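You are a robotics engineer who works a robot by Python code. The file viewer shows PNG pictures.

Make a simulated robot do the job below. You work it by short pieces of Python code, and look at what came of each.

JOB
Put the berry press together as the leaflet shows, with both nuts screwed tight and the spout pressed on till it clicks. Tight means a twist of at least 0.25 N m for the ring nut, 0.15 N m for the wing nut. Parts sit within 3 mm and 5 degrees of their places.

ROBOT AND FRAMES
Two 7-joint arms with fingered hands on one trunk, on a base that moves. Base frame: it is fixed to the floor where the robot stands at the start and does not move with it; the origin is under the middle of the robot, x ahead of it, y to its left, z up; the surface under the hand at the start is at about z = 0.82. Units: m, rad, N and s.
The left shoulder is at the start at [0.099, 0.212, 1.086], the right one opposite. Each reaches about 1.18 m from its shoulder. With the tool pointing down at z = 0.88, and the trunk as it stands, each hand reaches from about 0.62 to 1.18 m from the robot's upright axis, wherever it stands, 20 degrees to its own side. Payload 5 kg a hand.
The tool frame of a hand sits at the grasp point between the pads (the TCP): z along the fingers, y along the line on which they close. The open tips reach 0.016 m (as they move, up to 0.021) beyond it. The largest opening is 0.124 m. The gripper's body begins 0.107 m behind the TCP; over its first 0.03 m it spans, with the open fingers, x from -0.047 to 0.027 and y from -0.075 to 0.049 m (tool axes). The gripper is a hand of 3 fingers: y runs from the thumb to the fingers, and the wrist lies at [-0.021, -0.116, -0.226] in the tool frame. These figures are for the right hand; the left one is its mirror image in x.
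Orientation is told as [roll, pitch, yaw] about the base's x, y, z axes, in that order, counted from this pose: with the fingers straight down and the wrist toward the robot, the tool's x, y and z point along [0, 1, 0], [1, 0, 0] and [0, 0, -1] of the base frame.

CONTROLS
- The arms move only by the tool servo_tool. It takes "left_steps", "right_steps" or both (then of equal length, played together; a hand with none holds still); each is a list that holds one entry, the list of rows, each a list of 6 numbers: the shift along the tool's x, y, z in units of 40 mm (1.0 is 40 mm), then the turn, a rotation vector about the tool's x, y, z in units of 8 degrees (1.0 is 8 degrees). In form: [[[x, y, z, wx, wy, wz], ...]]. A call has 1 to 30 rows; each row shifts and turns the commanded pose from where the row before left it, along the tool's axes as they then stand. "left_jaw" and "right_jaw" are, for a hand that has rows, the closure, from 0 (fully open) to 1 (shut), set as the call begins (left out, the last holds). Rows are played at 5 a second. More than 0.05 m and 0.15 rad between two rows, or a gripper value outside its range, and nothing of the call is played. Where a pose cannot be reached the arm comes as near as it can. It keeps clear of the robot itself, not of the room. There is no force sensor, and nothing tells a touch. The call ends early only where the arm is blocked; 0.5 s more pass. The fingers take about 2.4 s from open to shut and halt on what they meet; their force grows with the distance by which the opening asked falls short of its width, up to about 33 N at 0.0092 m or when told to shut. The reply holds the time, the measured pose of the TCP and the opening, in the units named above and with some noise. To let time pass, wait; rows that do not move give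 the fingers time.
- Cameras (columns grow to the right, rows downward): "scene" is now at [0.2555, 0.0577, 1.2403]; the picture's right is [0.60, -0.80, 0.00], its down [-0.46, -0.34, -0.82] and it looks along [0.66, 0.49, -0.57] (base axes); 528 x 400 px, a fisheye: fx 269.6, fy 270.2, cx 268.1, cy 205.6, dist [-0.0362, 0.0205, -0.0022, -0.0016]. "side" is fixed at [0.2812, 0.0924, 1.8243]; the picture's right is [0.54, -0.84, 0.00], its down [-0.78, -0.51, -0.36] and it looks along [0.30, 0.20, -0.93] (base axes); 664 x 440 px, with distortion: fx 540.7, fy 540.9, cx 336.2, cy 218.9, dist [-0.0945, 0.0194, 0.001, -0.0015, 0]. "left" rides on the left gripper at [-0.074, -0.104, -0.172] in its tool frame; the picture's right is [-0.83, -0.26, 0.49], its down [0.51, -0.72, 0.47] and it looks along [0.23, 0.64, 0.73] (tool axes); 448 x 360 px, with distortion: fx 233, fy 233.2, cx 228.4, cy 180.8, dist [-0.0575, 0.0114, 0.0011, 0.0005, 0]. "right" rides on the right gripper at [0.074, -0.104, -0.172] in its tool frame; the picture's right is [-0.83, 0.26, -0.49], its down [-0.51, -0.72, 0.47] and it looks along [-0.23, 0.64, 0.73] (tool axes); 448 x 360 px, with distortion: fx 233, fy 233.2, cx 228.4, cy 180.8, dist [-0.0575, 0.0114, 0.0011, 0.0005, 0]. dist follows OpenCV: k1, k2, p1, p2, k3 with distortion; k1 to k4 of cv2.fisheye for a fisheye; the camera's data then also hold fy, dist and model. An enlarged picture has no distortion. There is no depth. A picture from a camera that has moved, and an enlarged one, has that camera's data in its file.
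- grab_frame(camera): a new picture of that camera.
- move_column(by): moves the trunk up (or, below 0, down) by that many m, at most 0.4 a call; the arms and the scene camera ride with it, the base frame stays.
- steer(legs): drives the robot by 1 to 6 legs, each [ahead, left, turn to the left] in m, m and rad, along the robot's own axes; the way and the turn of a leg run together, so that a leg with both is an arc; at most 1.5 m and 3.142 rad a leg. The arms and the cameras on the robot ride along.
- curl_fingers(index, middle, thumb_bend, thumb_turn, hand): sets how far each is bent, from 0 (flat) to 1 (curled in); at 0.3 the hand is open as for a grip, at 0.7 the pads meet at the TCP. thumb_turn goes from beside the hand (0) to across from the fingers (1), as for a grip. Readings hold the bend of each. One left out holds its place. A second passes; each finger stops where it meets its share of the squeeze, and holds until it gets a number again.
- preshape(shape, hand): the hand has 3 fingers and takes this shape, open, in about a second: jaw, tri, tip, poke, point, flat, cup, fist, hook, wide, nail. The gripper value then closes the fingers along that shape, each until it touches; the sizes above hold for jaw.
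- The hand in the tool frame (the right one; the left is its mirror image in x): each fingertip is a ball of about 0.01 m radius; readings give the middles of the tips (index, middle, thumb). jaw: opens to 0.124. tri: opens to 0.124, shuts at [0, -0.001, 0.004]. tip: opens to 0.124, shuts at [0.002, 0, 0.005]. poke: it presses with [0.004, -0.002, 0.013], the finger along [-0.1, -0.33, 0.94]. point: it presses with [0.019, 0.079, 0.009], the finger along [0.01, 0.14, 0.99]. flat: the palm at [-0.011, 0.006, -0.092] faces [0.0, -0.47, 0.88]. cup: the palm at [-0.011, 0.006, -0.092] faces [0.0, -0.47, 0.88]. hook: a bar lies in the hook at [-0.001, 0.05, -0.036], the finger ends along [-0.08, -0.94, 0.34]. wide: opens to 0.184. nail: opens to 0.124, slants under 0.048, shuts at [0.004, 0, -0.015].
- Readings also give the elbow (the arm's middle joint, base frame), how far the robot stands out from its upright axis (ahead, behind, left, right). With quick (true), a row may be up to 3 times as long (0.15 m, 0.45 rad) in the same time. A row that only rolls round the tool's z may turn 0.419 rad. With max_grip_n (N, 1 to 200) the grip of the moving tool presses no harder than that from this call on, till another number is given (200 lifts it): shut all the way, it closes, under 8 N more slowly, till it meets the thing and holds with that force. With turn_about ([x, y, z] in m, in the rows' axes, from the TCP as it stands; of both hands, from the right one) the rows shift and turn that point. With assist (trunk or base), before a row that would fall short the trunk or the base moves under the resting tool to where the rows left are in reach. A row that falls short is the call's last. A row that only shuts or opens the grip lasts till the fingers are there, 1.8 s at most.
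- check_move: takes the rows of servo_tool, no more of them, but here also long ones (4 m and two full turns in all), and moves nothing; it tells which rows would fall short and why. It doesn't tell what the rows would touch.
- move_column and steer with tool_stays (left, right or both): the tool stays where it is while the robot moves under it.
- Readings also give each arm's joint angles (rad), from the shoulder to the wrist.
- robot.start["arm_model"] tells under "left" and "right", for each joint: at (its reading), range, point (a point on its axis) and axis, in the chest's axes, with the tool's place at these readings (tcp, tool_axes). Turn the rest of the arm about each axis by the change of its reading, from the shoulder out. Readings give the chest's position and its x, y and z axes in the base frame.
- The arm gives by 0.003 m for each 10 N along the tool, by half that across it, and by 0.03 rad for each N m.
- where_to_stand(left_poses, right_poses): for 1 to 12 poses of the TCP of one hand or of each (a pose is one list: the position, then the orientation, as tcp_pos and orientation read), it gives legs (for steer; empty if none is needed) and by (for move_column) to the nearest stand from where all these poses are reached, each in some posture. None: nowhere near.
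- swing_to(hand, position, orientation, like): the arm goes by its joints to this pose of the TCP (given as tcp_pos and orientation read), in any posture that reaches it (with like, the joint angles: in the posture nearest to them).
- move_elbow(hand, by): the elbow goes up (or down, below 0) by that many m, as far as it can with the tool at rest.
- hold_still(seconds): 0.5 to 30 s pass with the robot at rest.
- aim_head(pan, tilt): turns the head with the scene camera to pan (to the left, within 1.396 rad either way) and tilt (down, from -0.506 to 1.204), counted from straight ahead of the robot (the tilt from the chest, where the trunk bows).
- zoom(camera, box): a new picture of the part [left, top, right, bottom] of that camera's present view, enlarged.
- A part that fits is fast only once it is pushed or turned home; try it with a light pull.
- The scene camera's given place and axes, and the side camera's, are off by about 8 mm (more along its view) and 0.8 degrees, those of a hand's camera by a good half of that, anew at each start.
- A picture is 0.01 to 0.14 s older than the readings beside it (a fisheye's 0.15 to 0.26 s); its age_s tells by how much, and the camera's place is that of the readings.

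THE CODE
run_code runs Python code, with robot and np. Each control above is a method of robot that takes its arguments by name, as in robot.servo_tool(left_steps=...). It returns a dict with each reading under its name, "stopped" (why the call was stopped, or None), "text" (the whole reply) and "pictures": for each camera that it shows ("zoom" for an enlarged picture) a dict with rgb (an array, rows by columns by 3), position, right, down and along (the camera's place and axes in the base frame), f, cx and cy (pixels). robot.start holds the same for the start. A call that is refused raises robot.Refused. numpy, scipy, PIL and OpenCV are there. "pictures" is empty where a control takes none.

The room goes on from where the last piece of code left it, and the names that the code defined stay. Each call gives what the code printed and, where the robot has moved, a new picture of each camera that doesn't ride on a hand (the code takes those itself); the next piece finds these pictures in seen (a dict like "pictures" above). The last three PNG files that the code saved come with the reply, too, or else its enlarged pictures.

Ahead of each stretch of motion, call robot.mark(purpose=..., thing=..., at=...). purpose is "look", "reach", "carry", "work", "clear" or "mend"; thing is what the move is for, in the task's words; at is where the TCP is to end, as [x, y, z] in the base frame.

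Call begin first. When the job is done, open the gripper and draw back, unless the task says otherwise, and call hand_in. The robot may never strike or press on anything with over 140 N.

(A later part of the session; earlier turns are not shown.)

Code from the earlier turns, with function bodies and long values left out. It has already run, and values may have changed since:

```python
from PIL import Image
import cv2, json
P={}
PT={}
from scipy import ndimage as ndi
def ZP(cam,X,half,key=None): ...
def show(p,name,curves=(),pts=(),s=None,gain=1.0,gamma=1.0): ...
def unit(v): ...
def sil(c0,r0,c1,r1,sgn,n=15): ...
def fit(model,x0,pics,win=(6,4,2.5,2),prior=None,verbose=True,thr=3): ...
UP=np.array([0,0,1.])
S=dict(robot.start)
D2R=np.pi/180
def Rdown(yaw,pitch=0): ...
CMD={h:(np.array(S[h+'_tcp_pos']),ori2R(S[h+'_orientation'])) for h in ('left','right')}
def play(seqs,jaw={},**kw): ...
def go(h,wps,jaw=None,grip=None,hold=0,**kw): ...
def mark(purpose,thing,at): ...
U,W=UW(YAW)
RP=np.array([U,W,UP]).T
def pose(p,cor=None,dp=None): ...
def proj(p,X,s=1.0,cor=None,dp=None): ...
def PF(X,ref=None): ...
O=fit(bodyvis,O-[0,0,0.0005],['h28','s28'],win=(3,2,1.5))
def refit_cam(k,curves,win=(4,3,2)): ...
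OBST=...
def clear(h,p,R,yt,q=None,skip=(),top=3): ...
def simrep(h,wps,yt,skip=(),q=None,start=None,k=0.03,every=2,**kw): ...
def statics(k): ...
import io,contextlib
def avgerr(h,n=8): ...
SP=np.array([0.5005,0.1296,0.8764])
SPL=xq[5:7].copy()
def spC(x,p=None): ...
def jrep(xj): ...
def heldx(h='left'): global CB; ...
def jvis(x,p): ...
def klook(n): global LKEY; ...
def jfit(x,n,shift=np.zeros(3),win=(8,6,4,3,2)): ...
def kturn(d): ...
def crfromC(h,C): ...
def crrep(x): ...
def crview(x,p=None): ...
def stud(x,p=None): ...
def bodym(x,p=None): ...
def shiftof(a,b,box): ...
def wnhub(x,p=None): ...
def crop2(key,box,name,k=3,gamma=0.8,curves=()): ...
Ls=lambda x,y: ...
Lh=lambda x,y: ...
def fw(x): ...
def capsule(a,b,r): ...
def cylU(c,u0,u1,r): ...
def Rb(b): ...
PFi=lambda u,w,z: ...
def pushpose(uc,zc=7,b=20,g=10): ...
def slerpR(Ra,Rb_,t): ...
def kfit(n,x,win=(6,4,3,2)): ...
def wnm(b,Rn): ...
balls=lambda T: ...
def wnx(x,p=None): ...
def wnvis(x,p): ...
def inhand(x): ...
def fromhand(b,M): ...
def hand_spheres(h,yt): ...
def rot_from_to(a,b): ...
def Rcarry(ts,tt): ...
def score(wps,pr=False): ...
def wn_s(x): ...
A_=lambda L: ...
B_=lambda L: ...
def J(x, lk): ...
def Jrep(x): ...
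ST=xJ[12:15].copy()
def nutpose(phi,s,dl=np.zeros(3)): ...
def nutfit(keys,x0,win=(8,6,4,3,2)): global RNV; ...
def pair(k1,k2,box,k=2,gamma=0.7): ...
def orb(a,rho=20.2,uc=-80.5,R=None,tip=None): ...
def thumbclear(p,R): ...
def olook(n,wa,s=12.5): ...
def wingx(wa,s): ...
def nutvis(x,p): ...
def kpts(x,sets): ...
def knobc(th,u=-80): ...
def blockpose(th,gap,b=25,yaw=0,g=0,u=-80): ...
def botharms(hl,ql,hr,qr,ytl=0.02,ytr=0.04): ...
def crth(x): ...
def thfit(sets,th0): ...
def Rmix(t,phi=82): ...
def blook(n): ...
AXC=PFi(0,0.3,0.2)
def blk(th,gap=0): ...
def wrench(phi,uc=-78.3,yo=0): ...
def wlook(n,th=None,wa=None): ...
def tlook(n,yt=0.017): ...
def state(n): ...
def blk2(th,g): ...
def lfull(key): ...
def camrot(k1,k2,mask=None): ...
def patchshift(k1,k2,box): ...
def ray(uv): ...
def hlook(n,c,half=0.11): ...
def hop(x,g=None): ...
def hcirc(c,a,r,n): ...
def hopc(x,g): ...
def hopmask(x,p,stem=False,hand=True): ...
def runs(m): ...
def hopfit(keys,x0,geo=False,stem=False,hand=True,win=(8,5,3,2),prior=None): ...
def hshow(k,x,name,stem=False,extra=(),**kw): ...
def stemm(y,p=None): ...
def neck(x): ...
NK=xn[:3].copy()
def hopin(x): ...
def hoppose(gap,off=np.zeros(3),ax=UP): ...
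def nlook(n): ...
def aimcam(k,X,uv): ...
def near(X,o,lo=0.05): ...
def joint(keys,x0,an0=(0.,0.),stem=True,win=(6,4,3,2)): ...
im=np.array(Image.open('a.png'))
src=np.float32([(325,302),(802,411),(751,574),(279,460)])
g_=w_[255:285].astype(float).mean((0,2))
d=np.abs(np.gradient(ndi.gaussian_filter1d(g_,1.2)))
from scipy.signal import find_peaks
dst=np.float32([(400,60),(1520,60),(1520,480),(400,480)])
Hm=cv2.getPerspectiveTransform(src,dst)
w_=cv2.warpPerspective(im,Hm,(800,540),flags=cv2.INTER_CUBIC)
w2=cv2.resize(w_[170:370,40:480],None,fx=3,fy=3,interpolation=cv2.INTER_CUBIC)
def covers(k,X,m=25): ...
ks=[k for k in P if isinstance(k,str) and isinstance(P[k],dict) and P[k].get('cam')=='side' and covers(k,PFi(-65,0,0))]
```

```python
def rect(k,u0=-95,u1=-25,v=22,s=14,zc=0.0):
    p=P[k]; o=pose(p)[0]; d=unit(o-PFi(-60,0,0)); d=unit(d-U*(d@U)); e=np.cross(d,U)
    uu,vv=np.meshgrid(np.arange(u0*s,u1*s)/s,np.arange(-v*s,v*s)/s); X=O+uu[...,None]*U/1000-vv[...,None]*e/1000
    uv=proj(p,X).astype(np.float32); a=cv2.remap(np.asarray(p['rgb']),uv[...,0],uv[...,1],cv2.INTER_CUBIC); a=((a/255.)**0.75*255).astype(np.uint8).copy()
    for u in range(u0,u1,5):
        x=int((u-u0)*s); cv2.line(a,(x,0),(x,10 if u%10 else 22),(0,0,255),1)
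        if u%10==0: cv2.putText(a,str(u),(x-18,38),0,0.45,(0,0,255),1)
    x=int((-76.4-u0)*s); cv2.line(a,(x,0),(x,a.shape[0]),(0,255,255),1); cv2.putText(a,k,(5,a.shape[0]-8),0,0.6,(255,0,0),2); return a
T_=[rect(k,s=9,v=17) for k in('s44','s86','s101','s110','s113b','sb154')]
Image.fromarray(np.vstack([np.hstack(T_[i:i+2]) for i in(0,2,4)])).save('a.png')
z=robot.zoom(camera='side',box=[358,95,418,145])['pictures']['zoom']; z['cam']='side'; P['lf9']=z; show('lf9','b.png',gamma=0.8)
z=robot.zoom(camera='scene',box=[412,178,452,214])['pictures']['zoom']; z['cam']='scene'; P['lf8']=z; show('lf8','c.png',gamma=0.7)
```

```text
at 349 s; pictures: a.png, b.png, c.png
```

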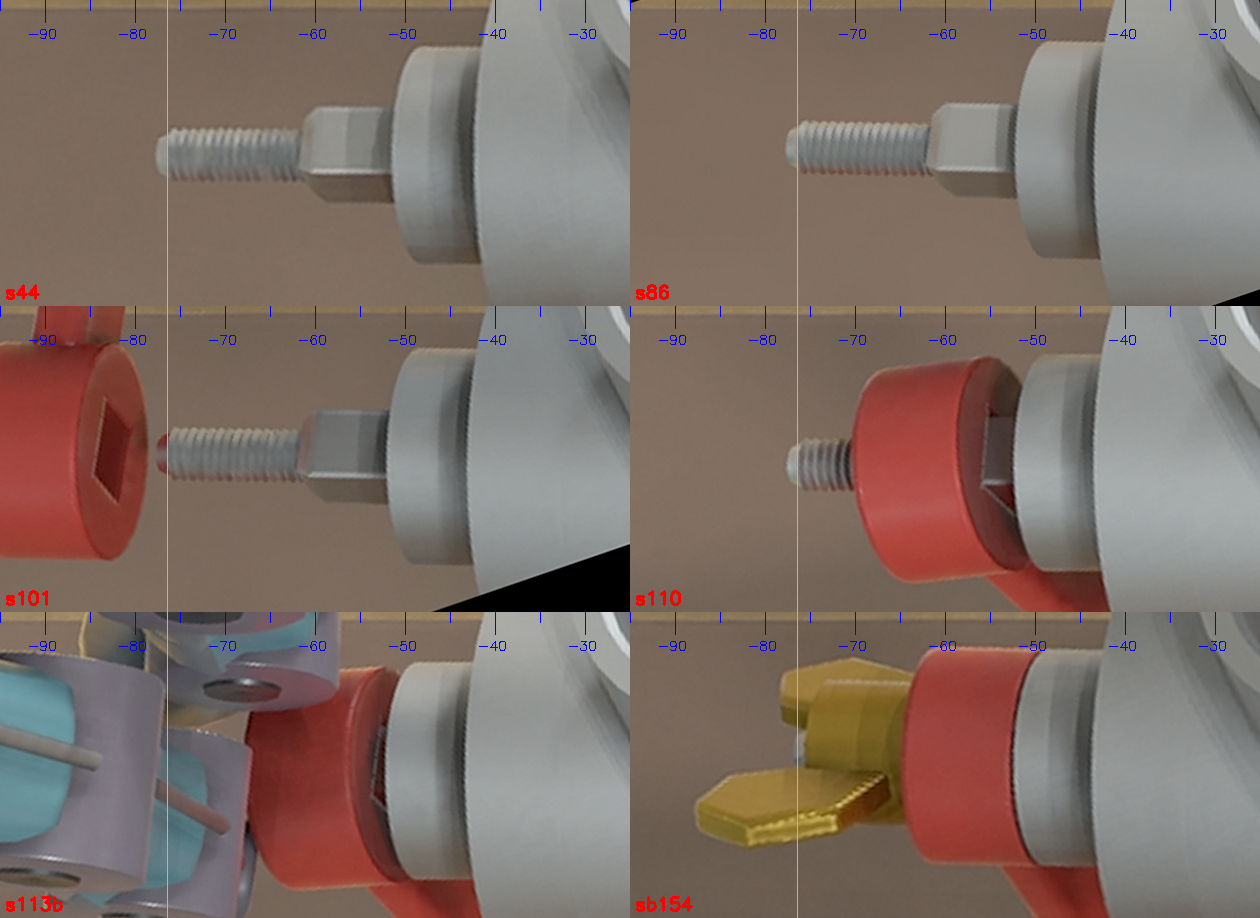

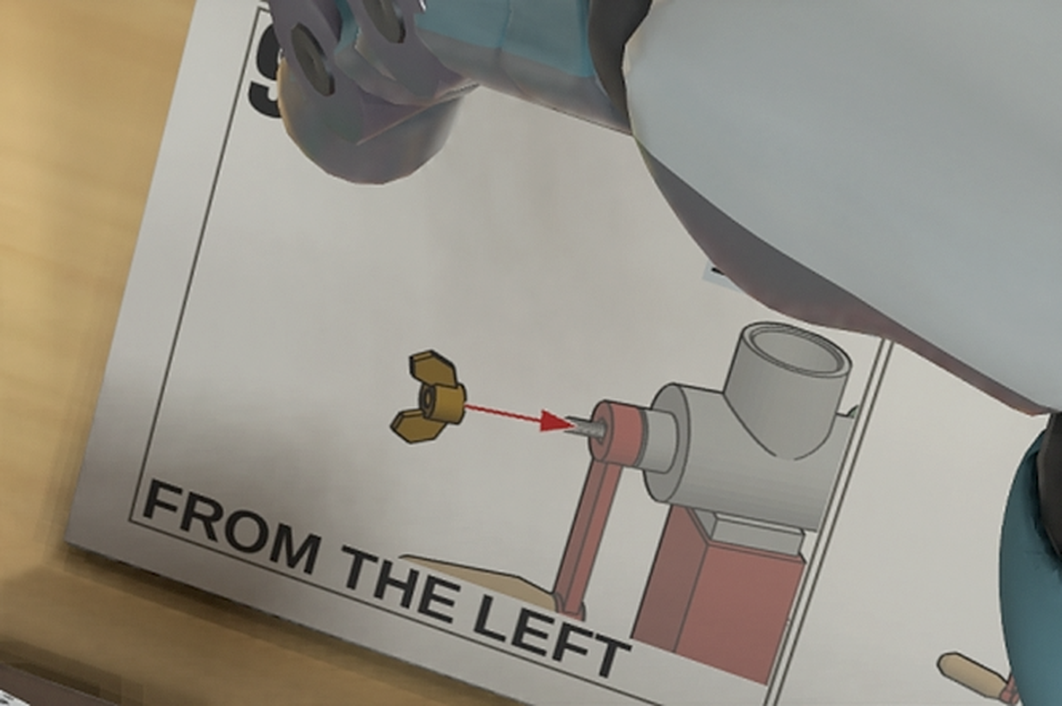

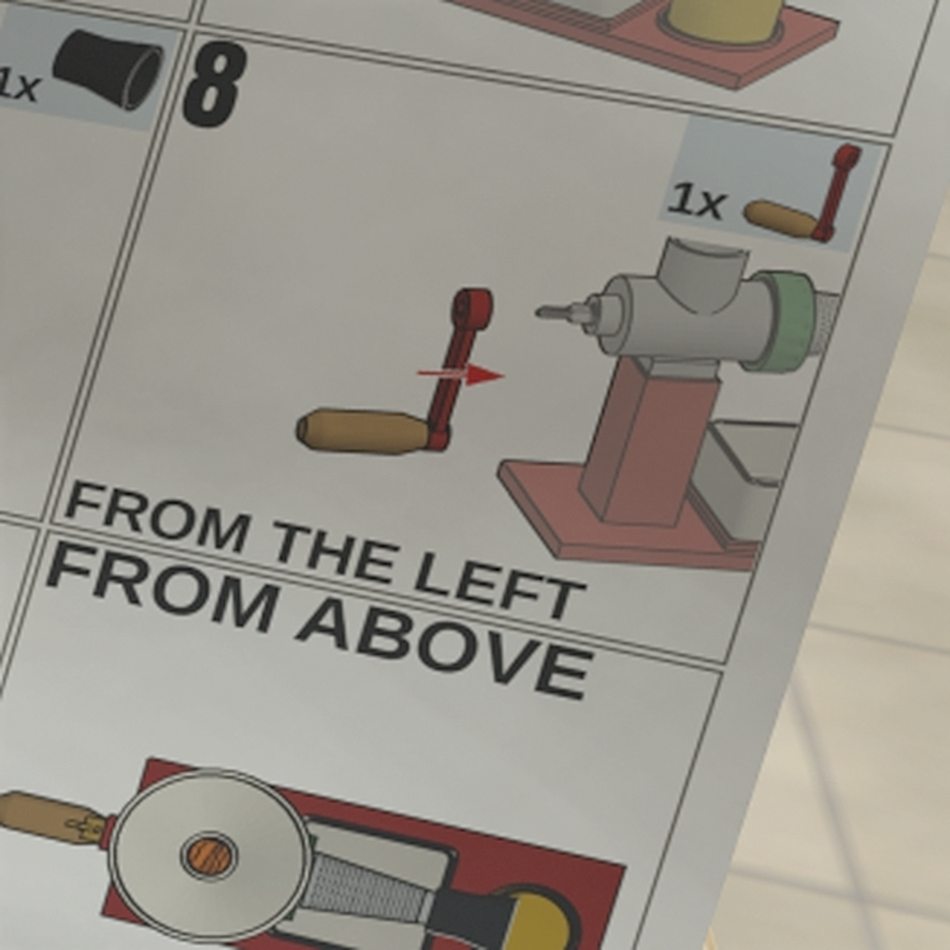

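```python
crop2('lf9',(540,360,720,520),'a.png',k=6,gamma=0.9).save('a.png')
ZP('side',PFi(-62,0,0),0.028,'fin_t'); ZP('scene',PFi(-58,0,0),0.035,'fin_th')
T_=[rect(k,u0=-90,u1=-35,s=11,v=15) for k in('s44','s86','sb154','fin_t')]
Image.fromarray(np.vstack([np.hstack(T_[i:i+2]) for i in(0,2)])).save('b.png')
ZP('left',PFi(-55,0,0),0.03,'fin_tl'); show('fin_tl','c.png',gamma=0.7)
```

```text
at 349 s; pictures: a.png, b.png, c.png
```

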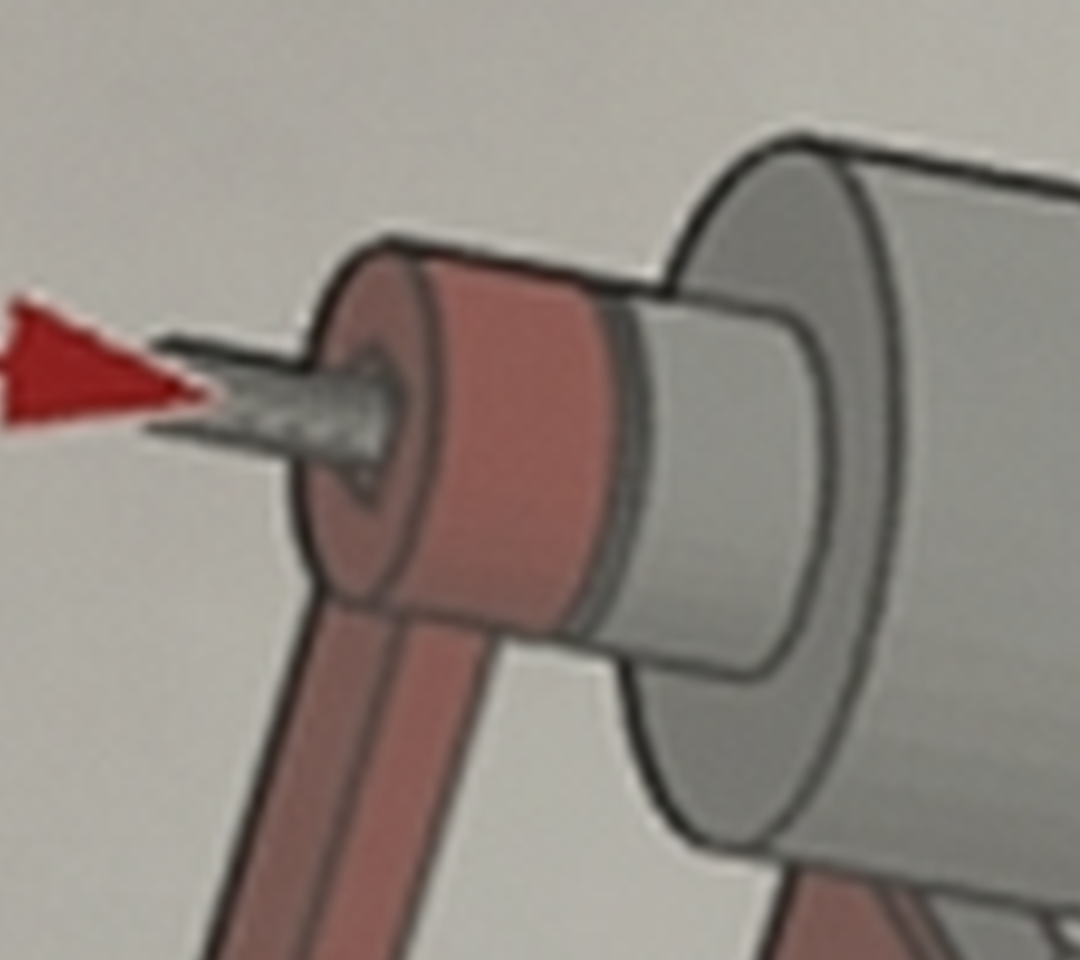

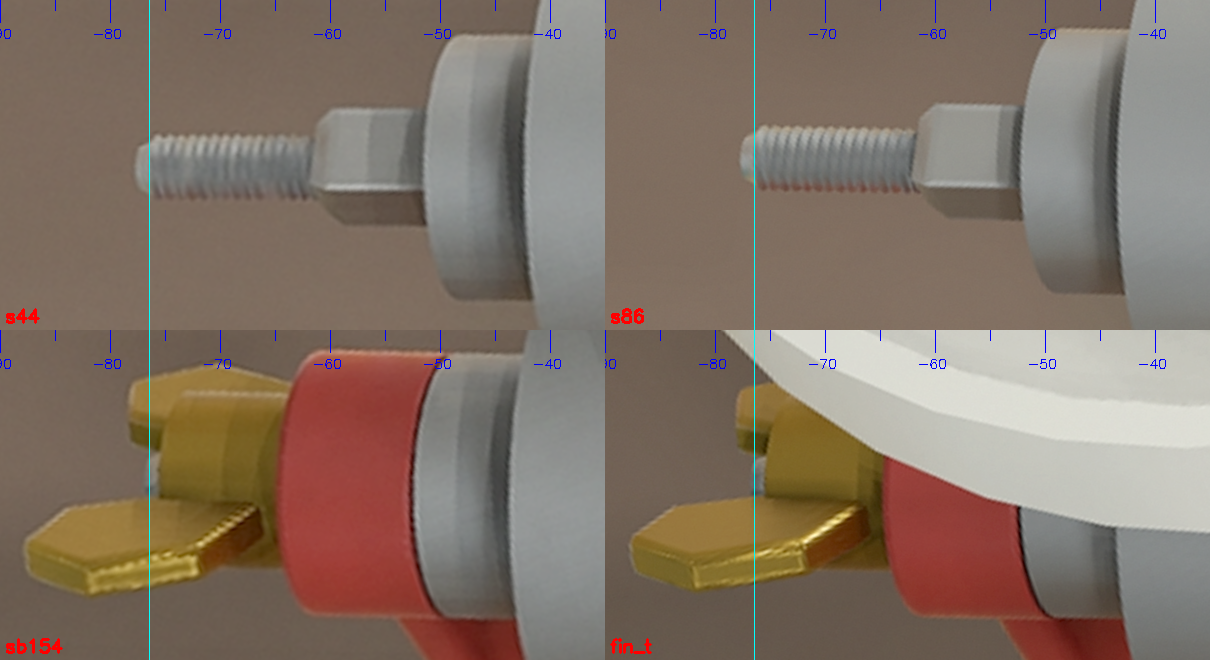

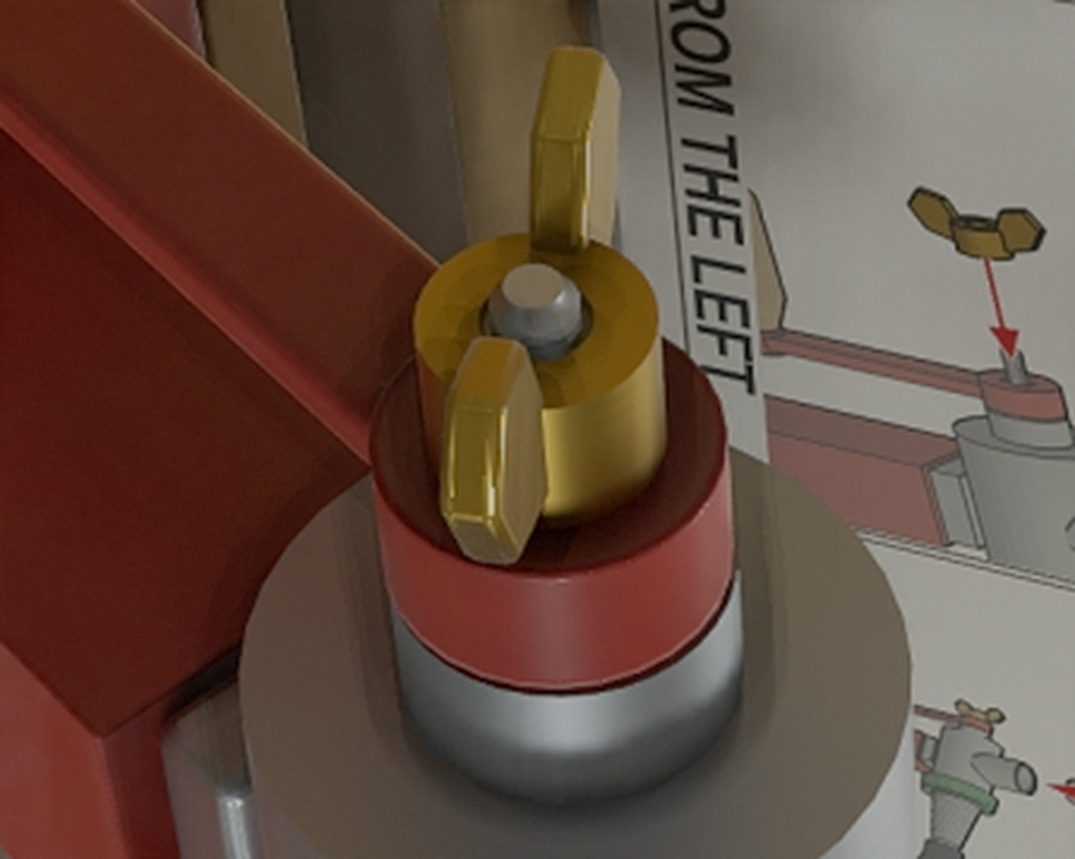

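```python
ZP('side',O+U*0.15,0.045,'s170'); ZP('scene',O+U*0.15,0.05,'h170'); ZP('scene',O+U*0.05,0.075,'h170b')
with contextlib.redirect_stdout(io.StringIO()): refit_cam('h170b',statics(0)[5:])
res=[]
for w0 in(-2,0,2):
    x=np.r_[PFi(131,w0,-1),w0/131,-0.008,0.0148]
    x=fit(spC,x,['s170','h170'],win=(8,5,3,2),prior=[.003]*3+[.03,.03,.0002],thr=2); print('spout back centre',PF(x[:3]),np.round(x[3:5]/D2R,2)); res.append(x)
x=res[1]
show('s170','a.png',spC(x,P['s170']),gamma=0.6); show('h170','b.png',spC(x,P['h170']),gamma=0.6)
g=robot.grab_frame(camera='side')['pictures']['side']
A=np.asarray(robot.start['pictures']['side']['rgb']); B=np.asarray(g['rgb']); Image.fromarray(np.vstack([A,B])).resize((996,1320)).save('c.png')
```

```text
fit [ 0.6832  0.2773  0.9657 -0.0283 -0.0034  0.015 ] med res 0.32 n 177
spout back centre [129.2  -2.3  -2. ] [-1.62 -0.19]
fit [ 0.6832  0.2773  0.9657 -0.0287 -0.0027  0.015 ] med res 0.32 n 176
spout back centre [129.3  -2.3  -2. ] [-1.64 -0.15]
fit [ 0.6901  0.2775  0.9613  0.0694 -0.0295  0.0153] med res 0.45 n 94
spout back centre [130.3   4.5  -6.4] [ 3.98 -1.69]
at 349 s; pictures: a.png, b.png, c.png
```

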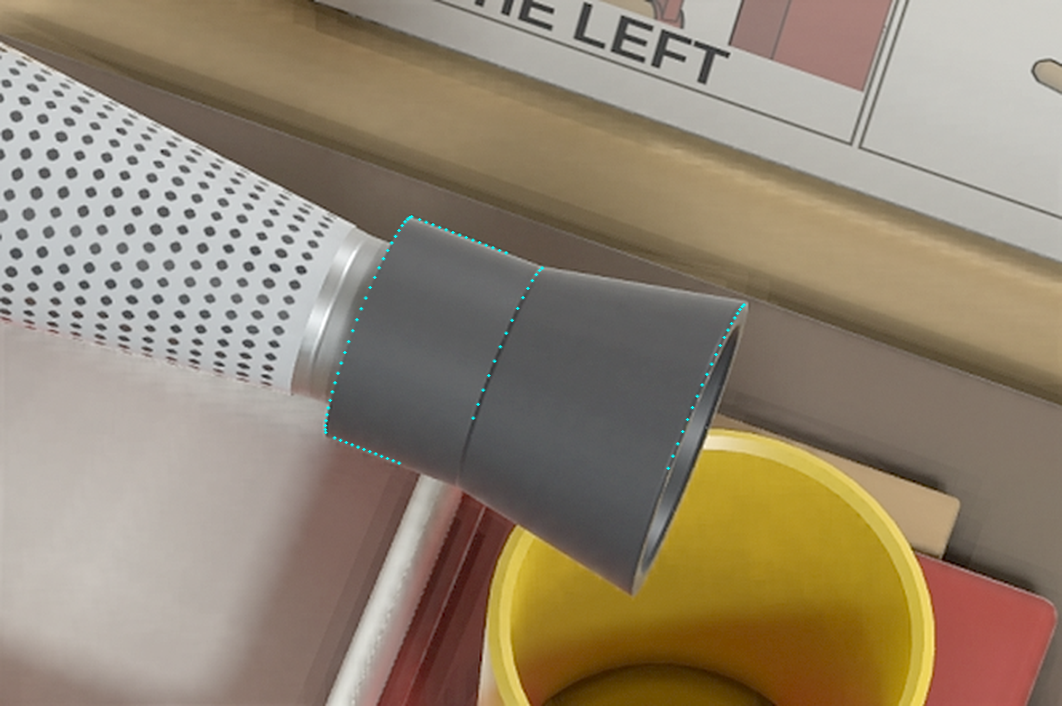

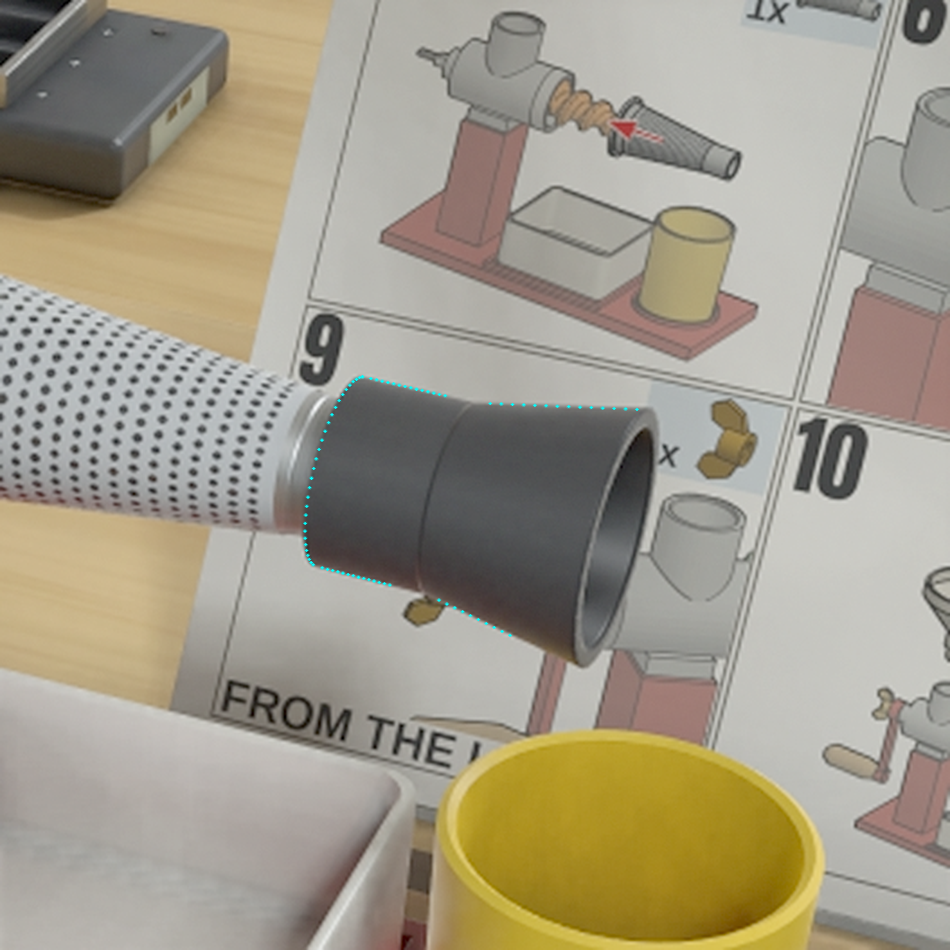

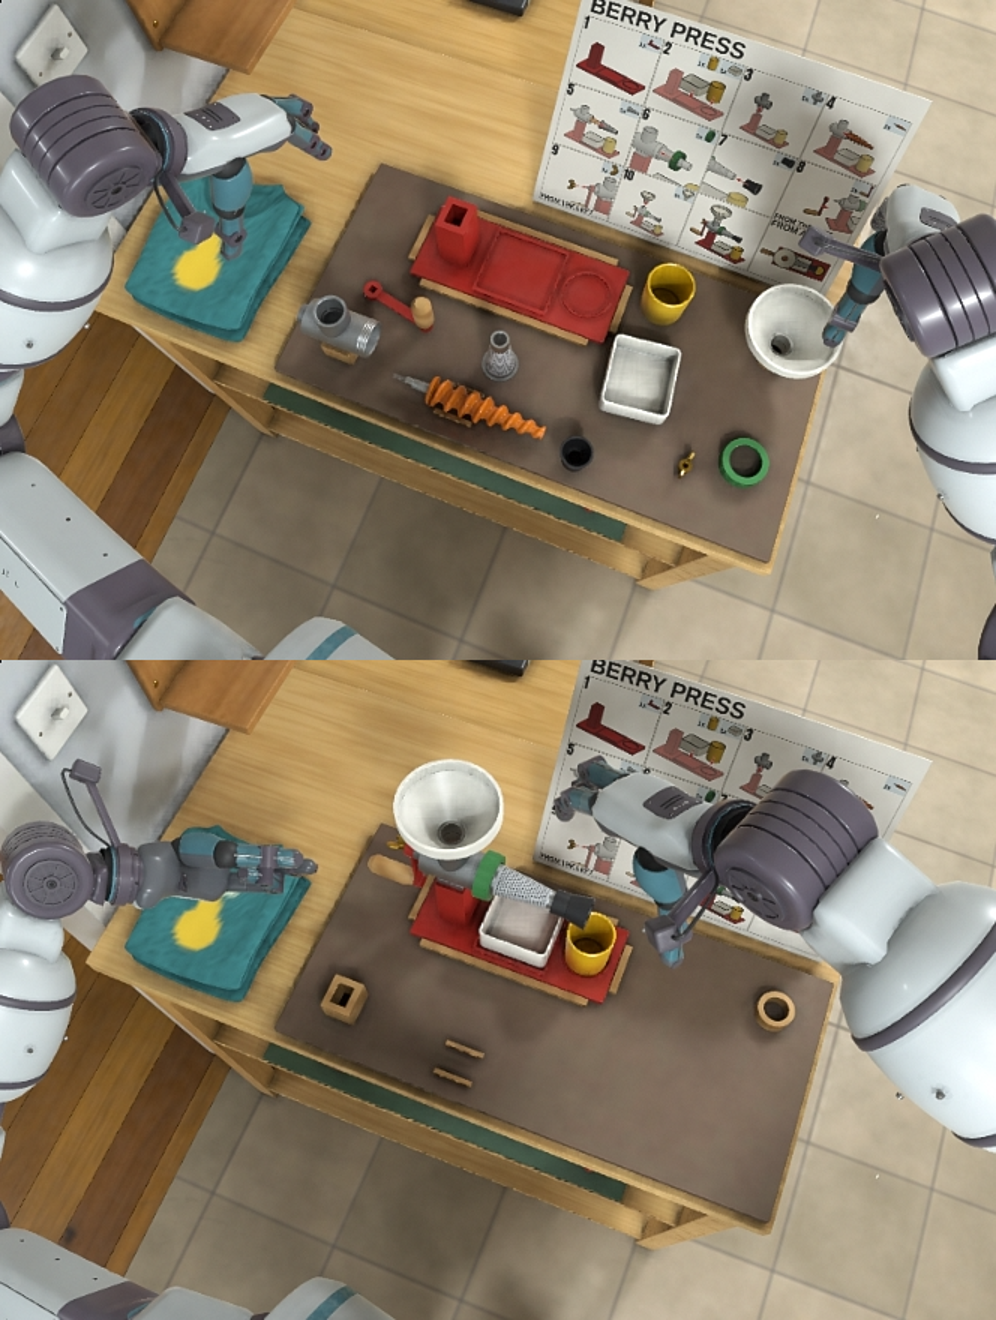

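```python
xs=res[1].copy(); asp=unit(U+W*xs[3]+UP*xs[4]); cs_=xs[:3]+asp*0.011
OBST['hopper']=(lambda X,c=(NK-np.r_[O[:2],0])@RP: np.hypot(np.maximum(np.hypot(X[:,0]-c[0],X[:,1]-c[1])-np.interp(X[:,2]-c[2],[0,0.018,0.061,0.076],[0.02,0.02,0.0583,0.0583]),0)*0.75,np.maximum(np.maximum(X[:,2]-c[2]-0.076,c[2]-X[:,2]),0)))
TT=np.array([0,-0.055,0.004])
def nudge(gap,R,dz=0): return cs_-W*(0.015+0.0112+gap/1000)+UP*(dz-2)/1000-R@TT,R
p0,R0r=CMD['right']
for yw in(35,45):
    Rn=Rdown(yw*D2R,0); wps=[(nudge(10,Rn,60)[0],Rn),nudge(7,Rn,20),nudge(4,Rn)]
    print(yw,PF(wps[-1][0])); q=simrep('right',wps,0.055,every=1,blend=0.02,vend=0.006); print(clear('right',*wps[-1],0.055,q,top=6))
```

```text
35 [117.7  17.3  -0.1]
0 [189.6 -34.1 147.4] e0.000 m0.34 elb [ 0.52 -0.33  1.29] [(56, 'hopper', 'idx2'), (114, 'spoutf', 'idx2')]
1 [172.2 -23.1 126.3] e0.000 m0.33 elb [ 0.52 -0.31  1.29] [(41, 'hopper', 'idx2'), (93, 'spoutf', 'idx2')]
2 [152.2 -10.5 101.9] e0.000 m0.32 elb [ 0.52 -0.28  1.3 ] [(30, 'hopper', 'idx1'), (73, 'spoutf', 'idx2')]
3 [132.2   2.2  77.6] e0.000 m0.32 elb [ 0.53 -0.25  1.3 ] [(21, 'hopper', 'idx0'), (55, 'spoutf', 'thumb3')]
4 [118.6  11.5  50.5] e0.000 m0.33 elb [ 0.53 -0.23  1.29] [(16, 'hopper', 'idx0'), (28, 'spoutf', 'thumb3')]
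5 [117.7  14.   25.9] e0.000 m0.36 elb [ 0.54 -0.22  1.28] [(10, 'spoutf', 'thumb3'), (12, 'hopper', 'palm0')]
6 [117.7  16.    9.1] e0.000 m0.38 elb [ 0.54 -0.22  1.27] [(3, 'spoutf', 'thumb3'), (11, 'screen', 'thumb3')]
7 [117.7  17.3  -0.1] e0.000 m0.39 elb [ 0.55 -0.22  1.26] [(1, 'spoutf', 'thumb3'), (10, 'screen', 'thumb3')]
[(1, 'spoutf', 'thumb3'), (10, 'screen', 'thumb3'), (14, 'hopper', 'palm0'), (45, 'barrel', 'idx2'), (45, 'cup', 'thumb3'), (69, 'neck', 'idx0')]
45 [109.4  12.6  -0.1]
0 [188.4 -34.6 147.3] e0.000 m0.34 elb [ 0.52 -0.33  1.28] [(55, 'hopper', 'idx2'), (114, 'spoutf', 'mid2')]
1 [169.2 -24.6 126. ] e0.000 m0.34 elb [ 0.52 -0.31  1.29] [(37, 'hopper', 'idx2'), (93, 'spoutf', 'idx2')]
2 [147.  -13.  101.5] e0.000 m0.35 elb [ 0.53 -0.28  1.29] [(22, 'hopper', 'idx1'), (74, 'spoutf', 'idx2')]
3 [124.8  -1.4  77. ] e0.000 m0.35 elb [ 0.54 -0.25  1.28] [(9, 'hopper', 'idx0'), (54, 'spoutf', 'thumb3')]
4 [110.3   7.   50.1] e0.000 m0.37 elb [ 0.54 -0.23  1.28] [(2, 'hopper', 'idx0'), (28, 'spoutf', 'thumb3')]
5 [109.4   9.4  25.7] e0.000 m0.40 elb [ 0.55 -0.23  1.26] [(1, 'hopper', 'idx0'), (10, 'spoutf', 'thumb3')]
6 [109.4  11.3   9. ] e0.000 m0.42 elb [ 0.55 -0.23  1.25] [(2, 'hopper', 'palm0'), (3, 'spoutf', 'thumb3')]
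7 [109.4  12.6  -0.1] e0.000 m0.43 elb [ 0.55 -0.23  1.25] [(1, 'spoutf', 'thumb3'), (4, 'hopper', 'palm0')]
[(1, 'spoutf', 'thumb3'), (4, 'hopper', 'palm0'), (10, 'screen', 'thumb3'), (26, 'barrel', 'idx2'), (45, 'cup', 'thumb3'), (51, 'neck', 'idx0')]
at 349 s; pictures: none, as the robot has not moved
```

```python
sC=0.033; rC=0.015+(0.0198-0.015)*(sC-SPL[0])/(SPL[1]-SPL[0]); cs_=xs[:3]+asp*sC; print(PF(cs_),rC)
TT=np.array([0,-0.050,0.004])
def nudge(gap,R,dz=0): return cs_-W*(rC+0.0114+gap/1000)+UP*(dz-1.5)/1000-R@TT,R
for yw in(20,30):
    Rn=Rdown(yw*D2R,0); wps=[(nudge(12,Rn,70)[0]+U*0.01,slerpR(R0r,Rn,0.85)),nudge(8,Rn,25),nudge(3.5,Rn)]
    print(yw,PF(wps[-1][0])); q=simrep('right',wps,0.05,every=1,blend=0.02,vend=0.006); print(clear('right',*wps[-1],0.05,q,top=6))
```

```text
[162.2  -3.3  -2.1] 0.01774141521322105
20 [154.3  13.4   0.4]
0 [196.5 -35.9 150.8] e0.000 m0.33 elb [ 0.52 -0.34  1.29] [(65, 'hopper', 'idx2'), (117, 'spoutf', 'mid2')]
1 [190.2 -27.9 135. ] e0.000 m0.32 elb [ 0.52 -0.33  1.3 ] [(58, 'hopper', 'idx2'), (102, 'spoutf', 'idx2')]
2 [183.1 -18.9 117.4] e0.000 m0.30 elb [ 0.52 -0.31  1.3 ] [(53, 'hopper', 'idx1'), (85, 'spoutf', 'idx2')]
3 [176.  -10.   99.7] e0.000 m0.29 elb [ 0.52 -0.3   1.31] [(52, 'hopper', 'idx1'), (70, 'spoutf', 'idx2')]
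4 [169.  -1.  82.] e0.000 m0.28 elb [ 0.52 -0.28  1.31] [(52, 'hopper', 'idx0'), (59, 'spoutf', 'idx2')]
5 [161.2   6.1  56.2] e0.000 m0.29 elb [ 0.52 -0.25  1.31] [(35, 'spoutf', 'thumb3'), (50, 'hopper', 'idx0')]
6 [155.8   8.9  29. ] e0.000 m0.31 elb [ 0.53 -0.24  1.3 ] [(15, 'spoutf', 'thumb3'), (31, 'screen', 'thumb3')]
7 [154.3  11.6  10.4] e0.000 m0.34 elb [ 0.54 -0.23  1.29] [(6, 'spoutf', 'thumb3'), (22, 'screen', 'thumb3')]
8 [154.3  13.4   0.4] e0.000 m0.35 elb [ 0.54 -0.23  1.28] [(4, 'spoutf', 'thumb3'), (20, 'screen', 'thumb3')]
[(4, 'spoutf', 'thumb3'), (20, 'screen', 'thumb3'), (42, 'cup', 'thumb3'), (43, 'hopper', 'palm0'), (74, 'bowl', 'idx2'), (86, 'barrel', 'idx1')]
30 [145.8  11.3   0.4]
0 [194.3 -34.9 148.2] e0.000 m0.34 elb [ 0.52 -0.34  1.29] [(62, 'hopper', 'idx2'), (115, 'spoutf', 'mid2')]
1 [184.5 -25.3 128.3] e0.000 m0.32 elb [ 0.52 -0.32  1.29] [(52, 'hopper', 'idx1'), (95, 'spoutf', 'idx2')]
2 [173.3 -14.4 105.8] e0.000 m0.31 elb [ 0.52 -0.3   1.3 ] [(46, 'hopper', 'idx1'), (74, 'spoutf', 'idx2')]
3 [162.2  -3.4  83.3] e0.000 m0.31 elb [ 0.52 -0.28  1.3 ] [(42, 'hopper', 'idx0'), (57, 'spoutf', 'idx2')]
4 [152.1   4.3  53.7] e0.000 m0.32 elb [ 0.53 -0.26  1.3 ] [(33, 'spoutf', 'thumb3'), (38, 'hopper', 'idx0')]
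5 [147.2   6.9  27.8] e0.000 m0.34 elb [ 0.53 -0.25  1.29] [(15, 'spoutf', 'thumb3'), (30, 'screen', 'thumb3')]
6 [145.8   9.6  10. ] e0.000 m0.36 elb [ 0.54 -0.24  1.28] [(6, 'spoutf', 'thumb3'), (22, 'screen', 'thumb3')]
7 [145.8  11.3   0.4] e0.000 m0.38 elb [ 0.54 -0.24  1.27] [(4, 'spoutf', 'thumb3'), (20, 'screen', 'thumb3')]
[(4, 'spoutf', 'thumb3'), (20, 'screen', 'thumb3'), (34, 'hopper', 'palm0'), (42, 'cup', 'thumb3'), (68, 'barrel', 'idx1'), (73, 'bowl', 'idx2')]
at 349 s; pictures: none, as the robot has not moved
```

```python
Rn=Rdown(20*D2R,0); wps=[(nudge(12,Rn,70)[0]+U*0.01,slerpR(R0r,Rn,0.85)),nudge(9,Rn,25),nudge(4.5,Rn)]
mark('reach','spout',wps[-1][0])
go('right',wps,jaw=0.565,blend=0.02,vend=0.006,hold=3)
print(S['right_fingertips'],S['right_gripper_width'])
def splk(n,x0):
    ZP('side',O+U*0.15,0.05,'s%d'%n); ZP('scene',O+U*0.15,0.05,'h%d'%n); ZP('scene',O+U*0.05,0.075,'h%db'%n); ZP('right',O+U*0.15,0.06,'r%d'%n)
    with contextlib.redirect_stdout(io.StringIO()): refit_cam('h%db'%n,statics(0)[5:])
    pC,RC=CMD['right']; T=[pC+RC@np.array(t) for t in S['right_fingertips']]; print('thumb (cmd)',PF(T[2]))
    show('s%d'%n,'a.png',spC(x0,P['s%d'%n])+balls(T),gamma=0.7); show('h%d'%n,'b.png',spC(x0,P['h%d'%n])+balls(T),gamma=0.7); show('r%d'%n,'c.png',gamma=0.7)
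splk(171,xs)
```

```text
right t 351.7 tcp [0.7026 0.2566 0.97  ] err mm [0.2 1.1 1.9] rot deg [-0.22 -0.08  0.11] w 0.0797 q [2.574, 0.129, -1.742, 1.716, 1.285, -1.206, 1.347] elbow [0.5441, -0.2387, 1.2561] chest [0.0826, -0.0013, 1.0986] [-0.0034, -0.0049, 0.0] stopped None
[[0.0078, 0.0496, 0.0049], [-0.016, 0.0501, 0.0043], [0.0002, -0.0503, 0.0043]] 0.0797
thumb (cmd) [162.1 -37.3  -3.9]
at 352 s; pictures: scene, side, a.png, b.png, c.png
```

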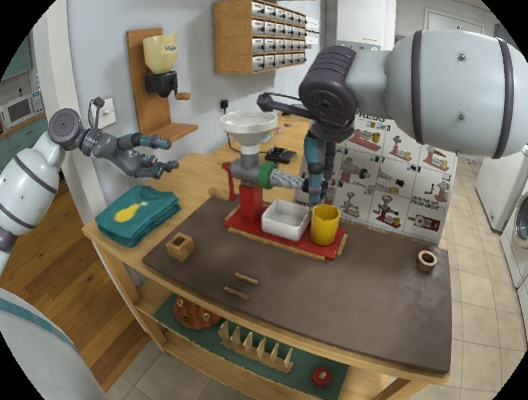

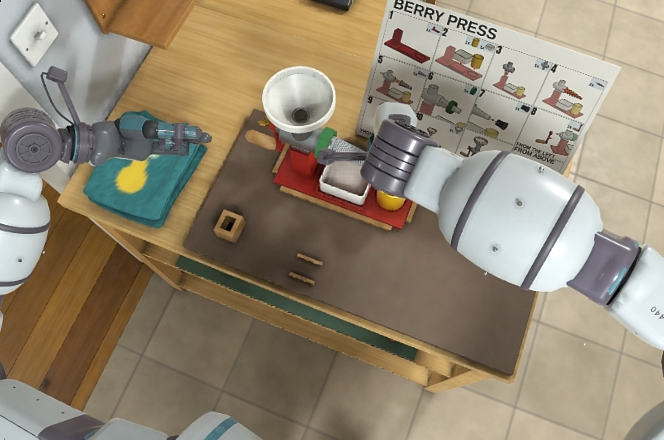

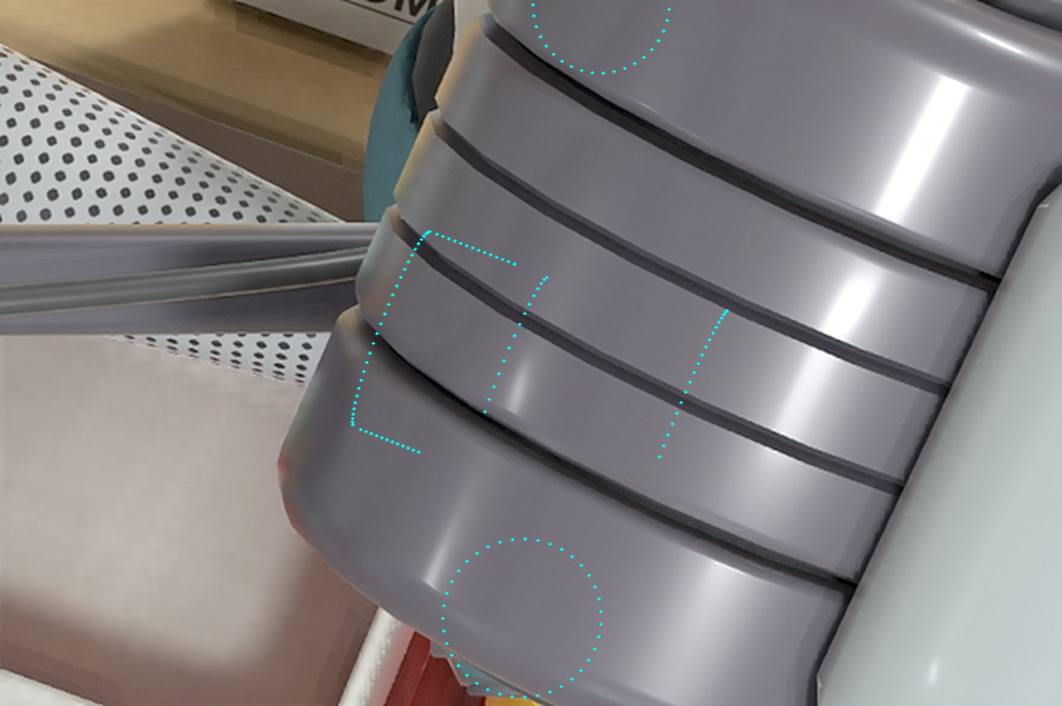

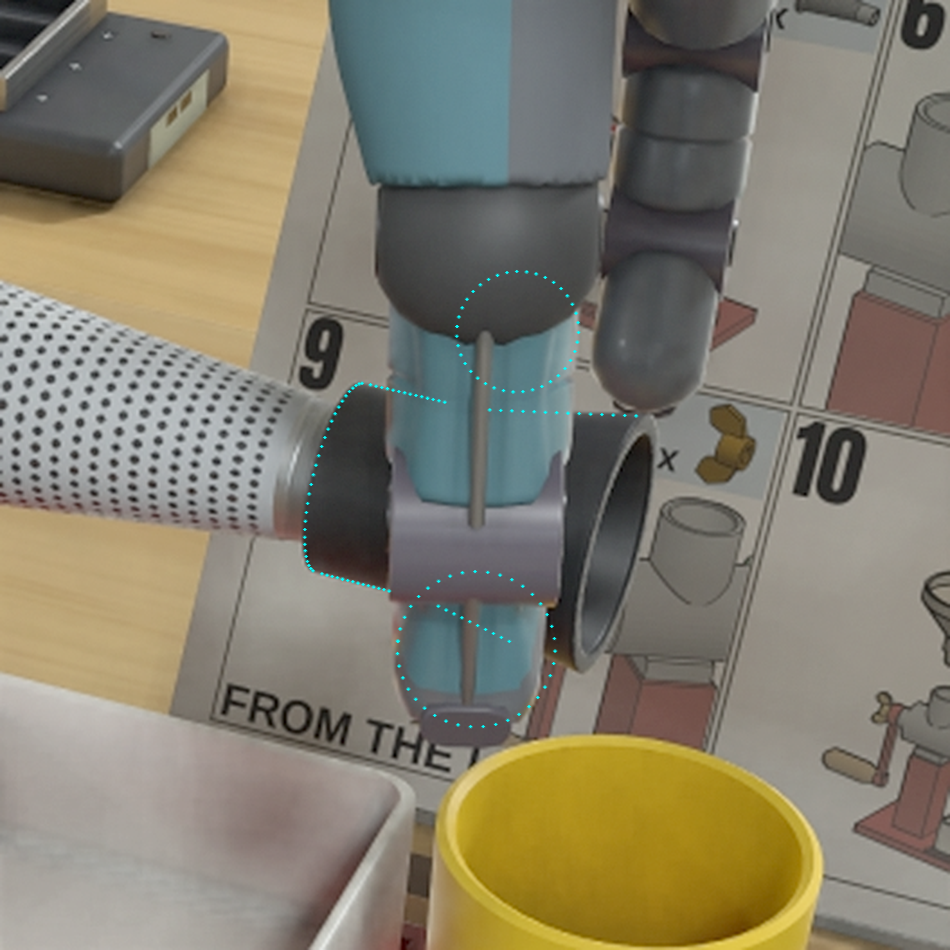

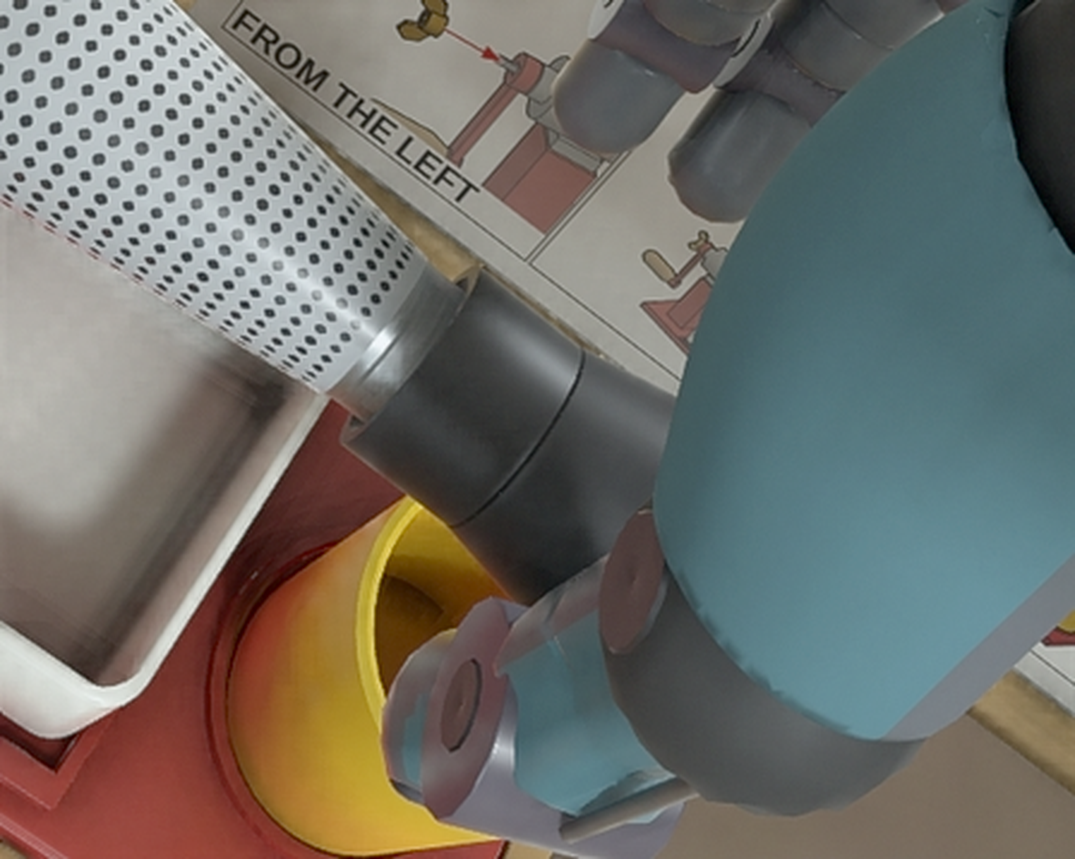

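```python
def scr(key): ZP('side',PFi(85,0,0),0.04,key)
scr('sc0')
p0,R0r=CMD['right']
mark('work','spout',p0+W*0.007)
play({'right':[(p0+W*d/1000,R0r) for d in(2,4,5.5,6.5,7,7,7,7)]})
scr('sc1'); avgerr('right',1)
def scm(x,p=None):
    a=unit(U+W*x[0]); c=lambda s:O+a*s+W*x[1]
    return [sil(c(0.066),0.0180,c(0.105),0.0133,sg,20) for sg in(1,-1)]
A=np.asarray(P['sc0']['rgb']).astype(float); B=np.asarray(P['sc1']['rgb']).astype(float)
Image.fromarray(np.stack([A.mean(2),B.mean(2),B.mean(2)],-1).astype(np.uint8)).resize((1062,706),Image.LANCZOS).save('a.png')
show('sc0','b.png',pts=[PFi(u,0,0) for u in(60,80,100,120)]); show('sc1','c.png',pts=[PFi(u,0,0) for u in(60,80,100,120)])
```

```text
right t 353.4 tcp [0.7102 0.2582 0.9694] err mm [0.9 1.4 1.3] rot deg [-0.22 -0.08  0.11] w 0.0798 q [2.567, 0.124, -1.74, 1.693, 1.286, -1.203, 1.328] elbow [0.5467, -0.2351, 1.2528] chest [0.0826, -0.0012, 1.0986] [-0.0034, -0.0049, 0.0] stopped None
err in press frame mm/deg [-1.26  1.07  1.54  0.17 -0.07  0.09] sd [0. 0. 0. 0. 0. 0.]
at 353 s; pictures: scene, side, a.png, b.png, c.png
```

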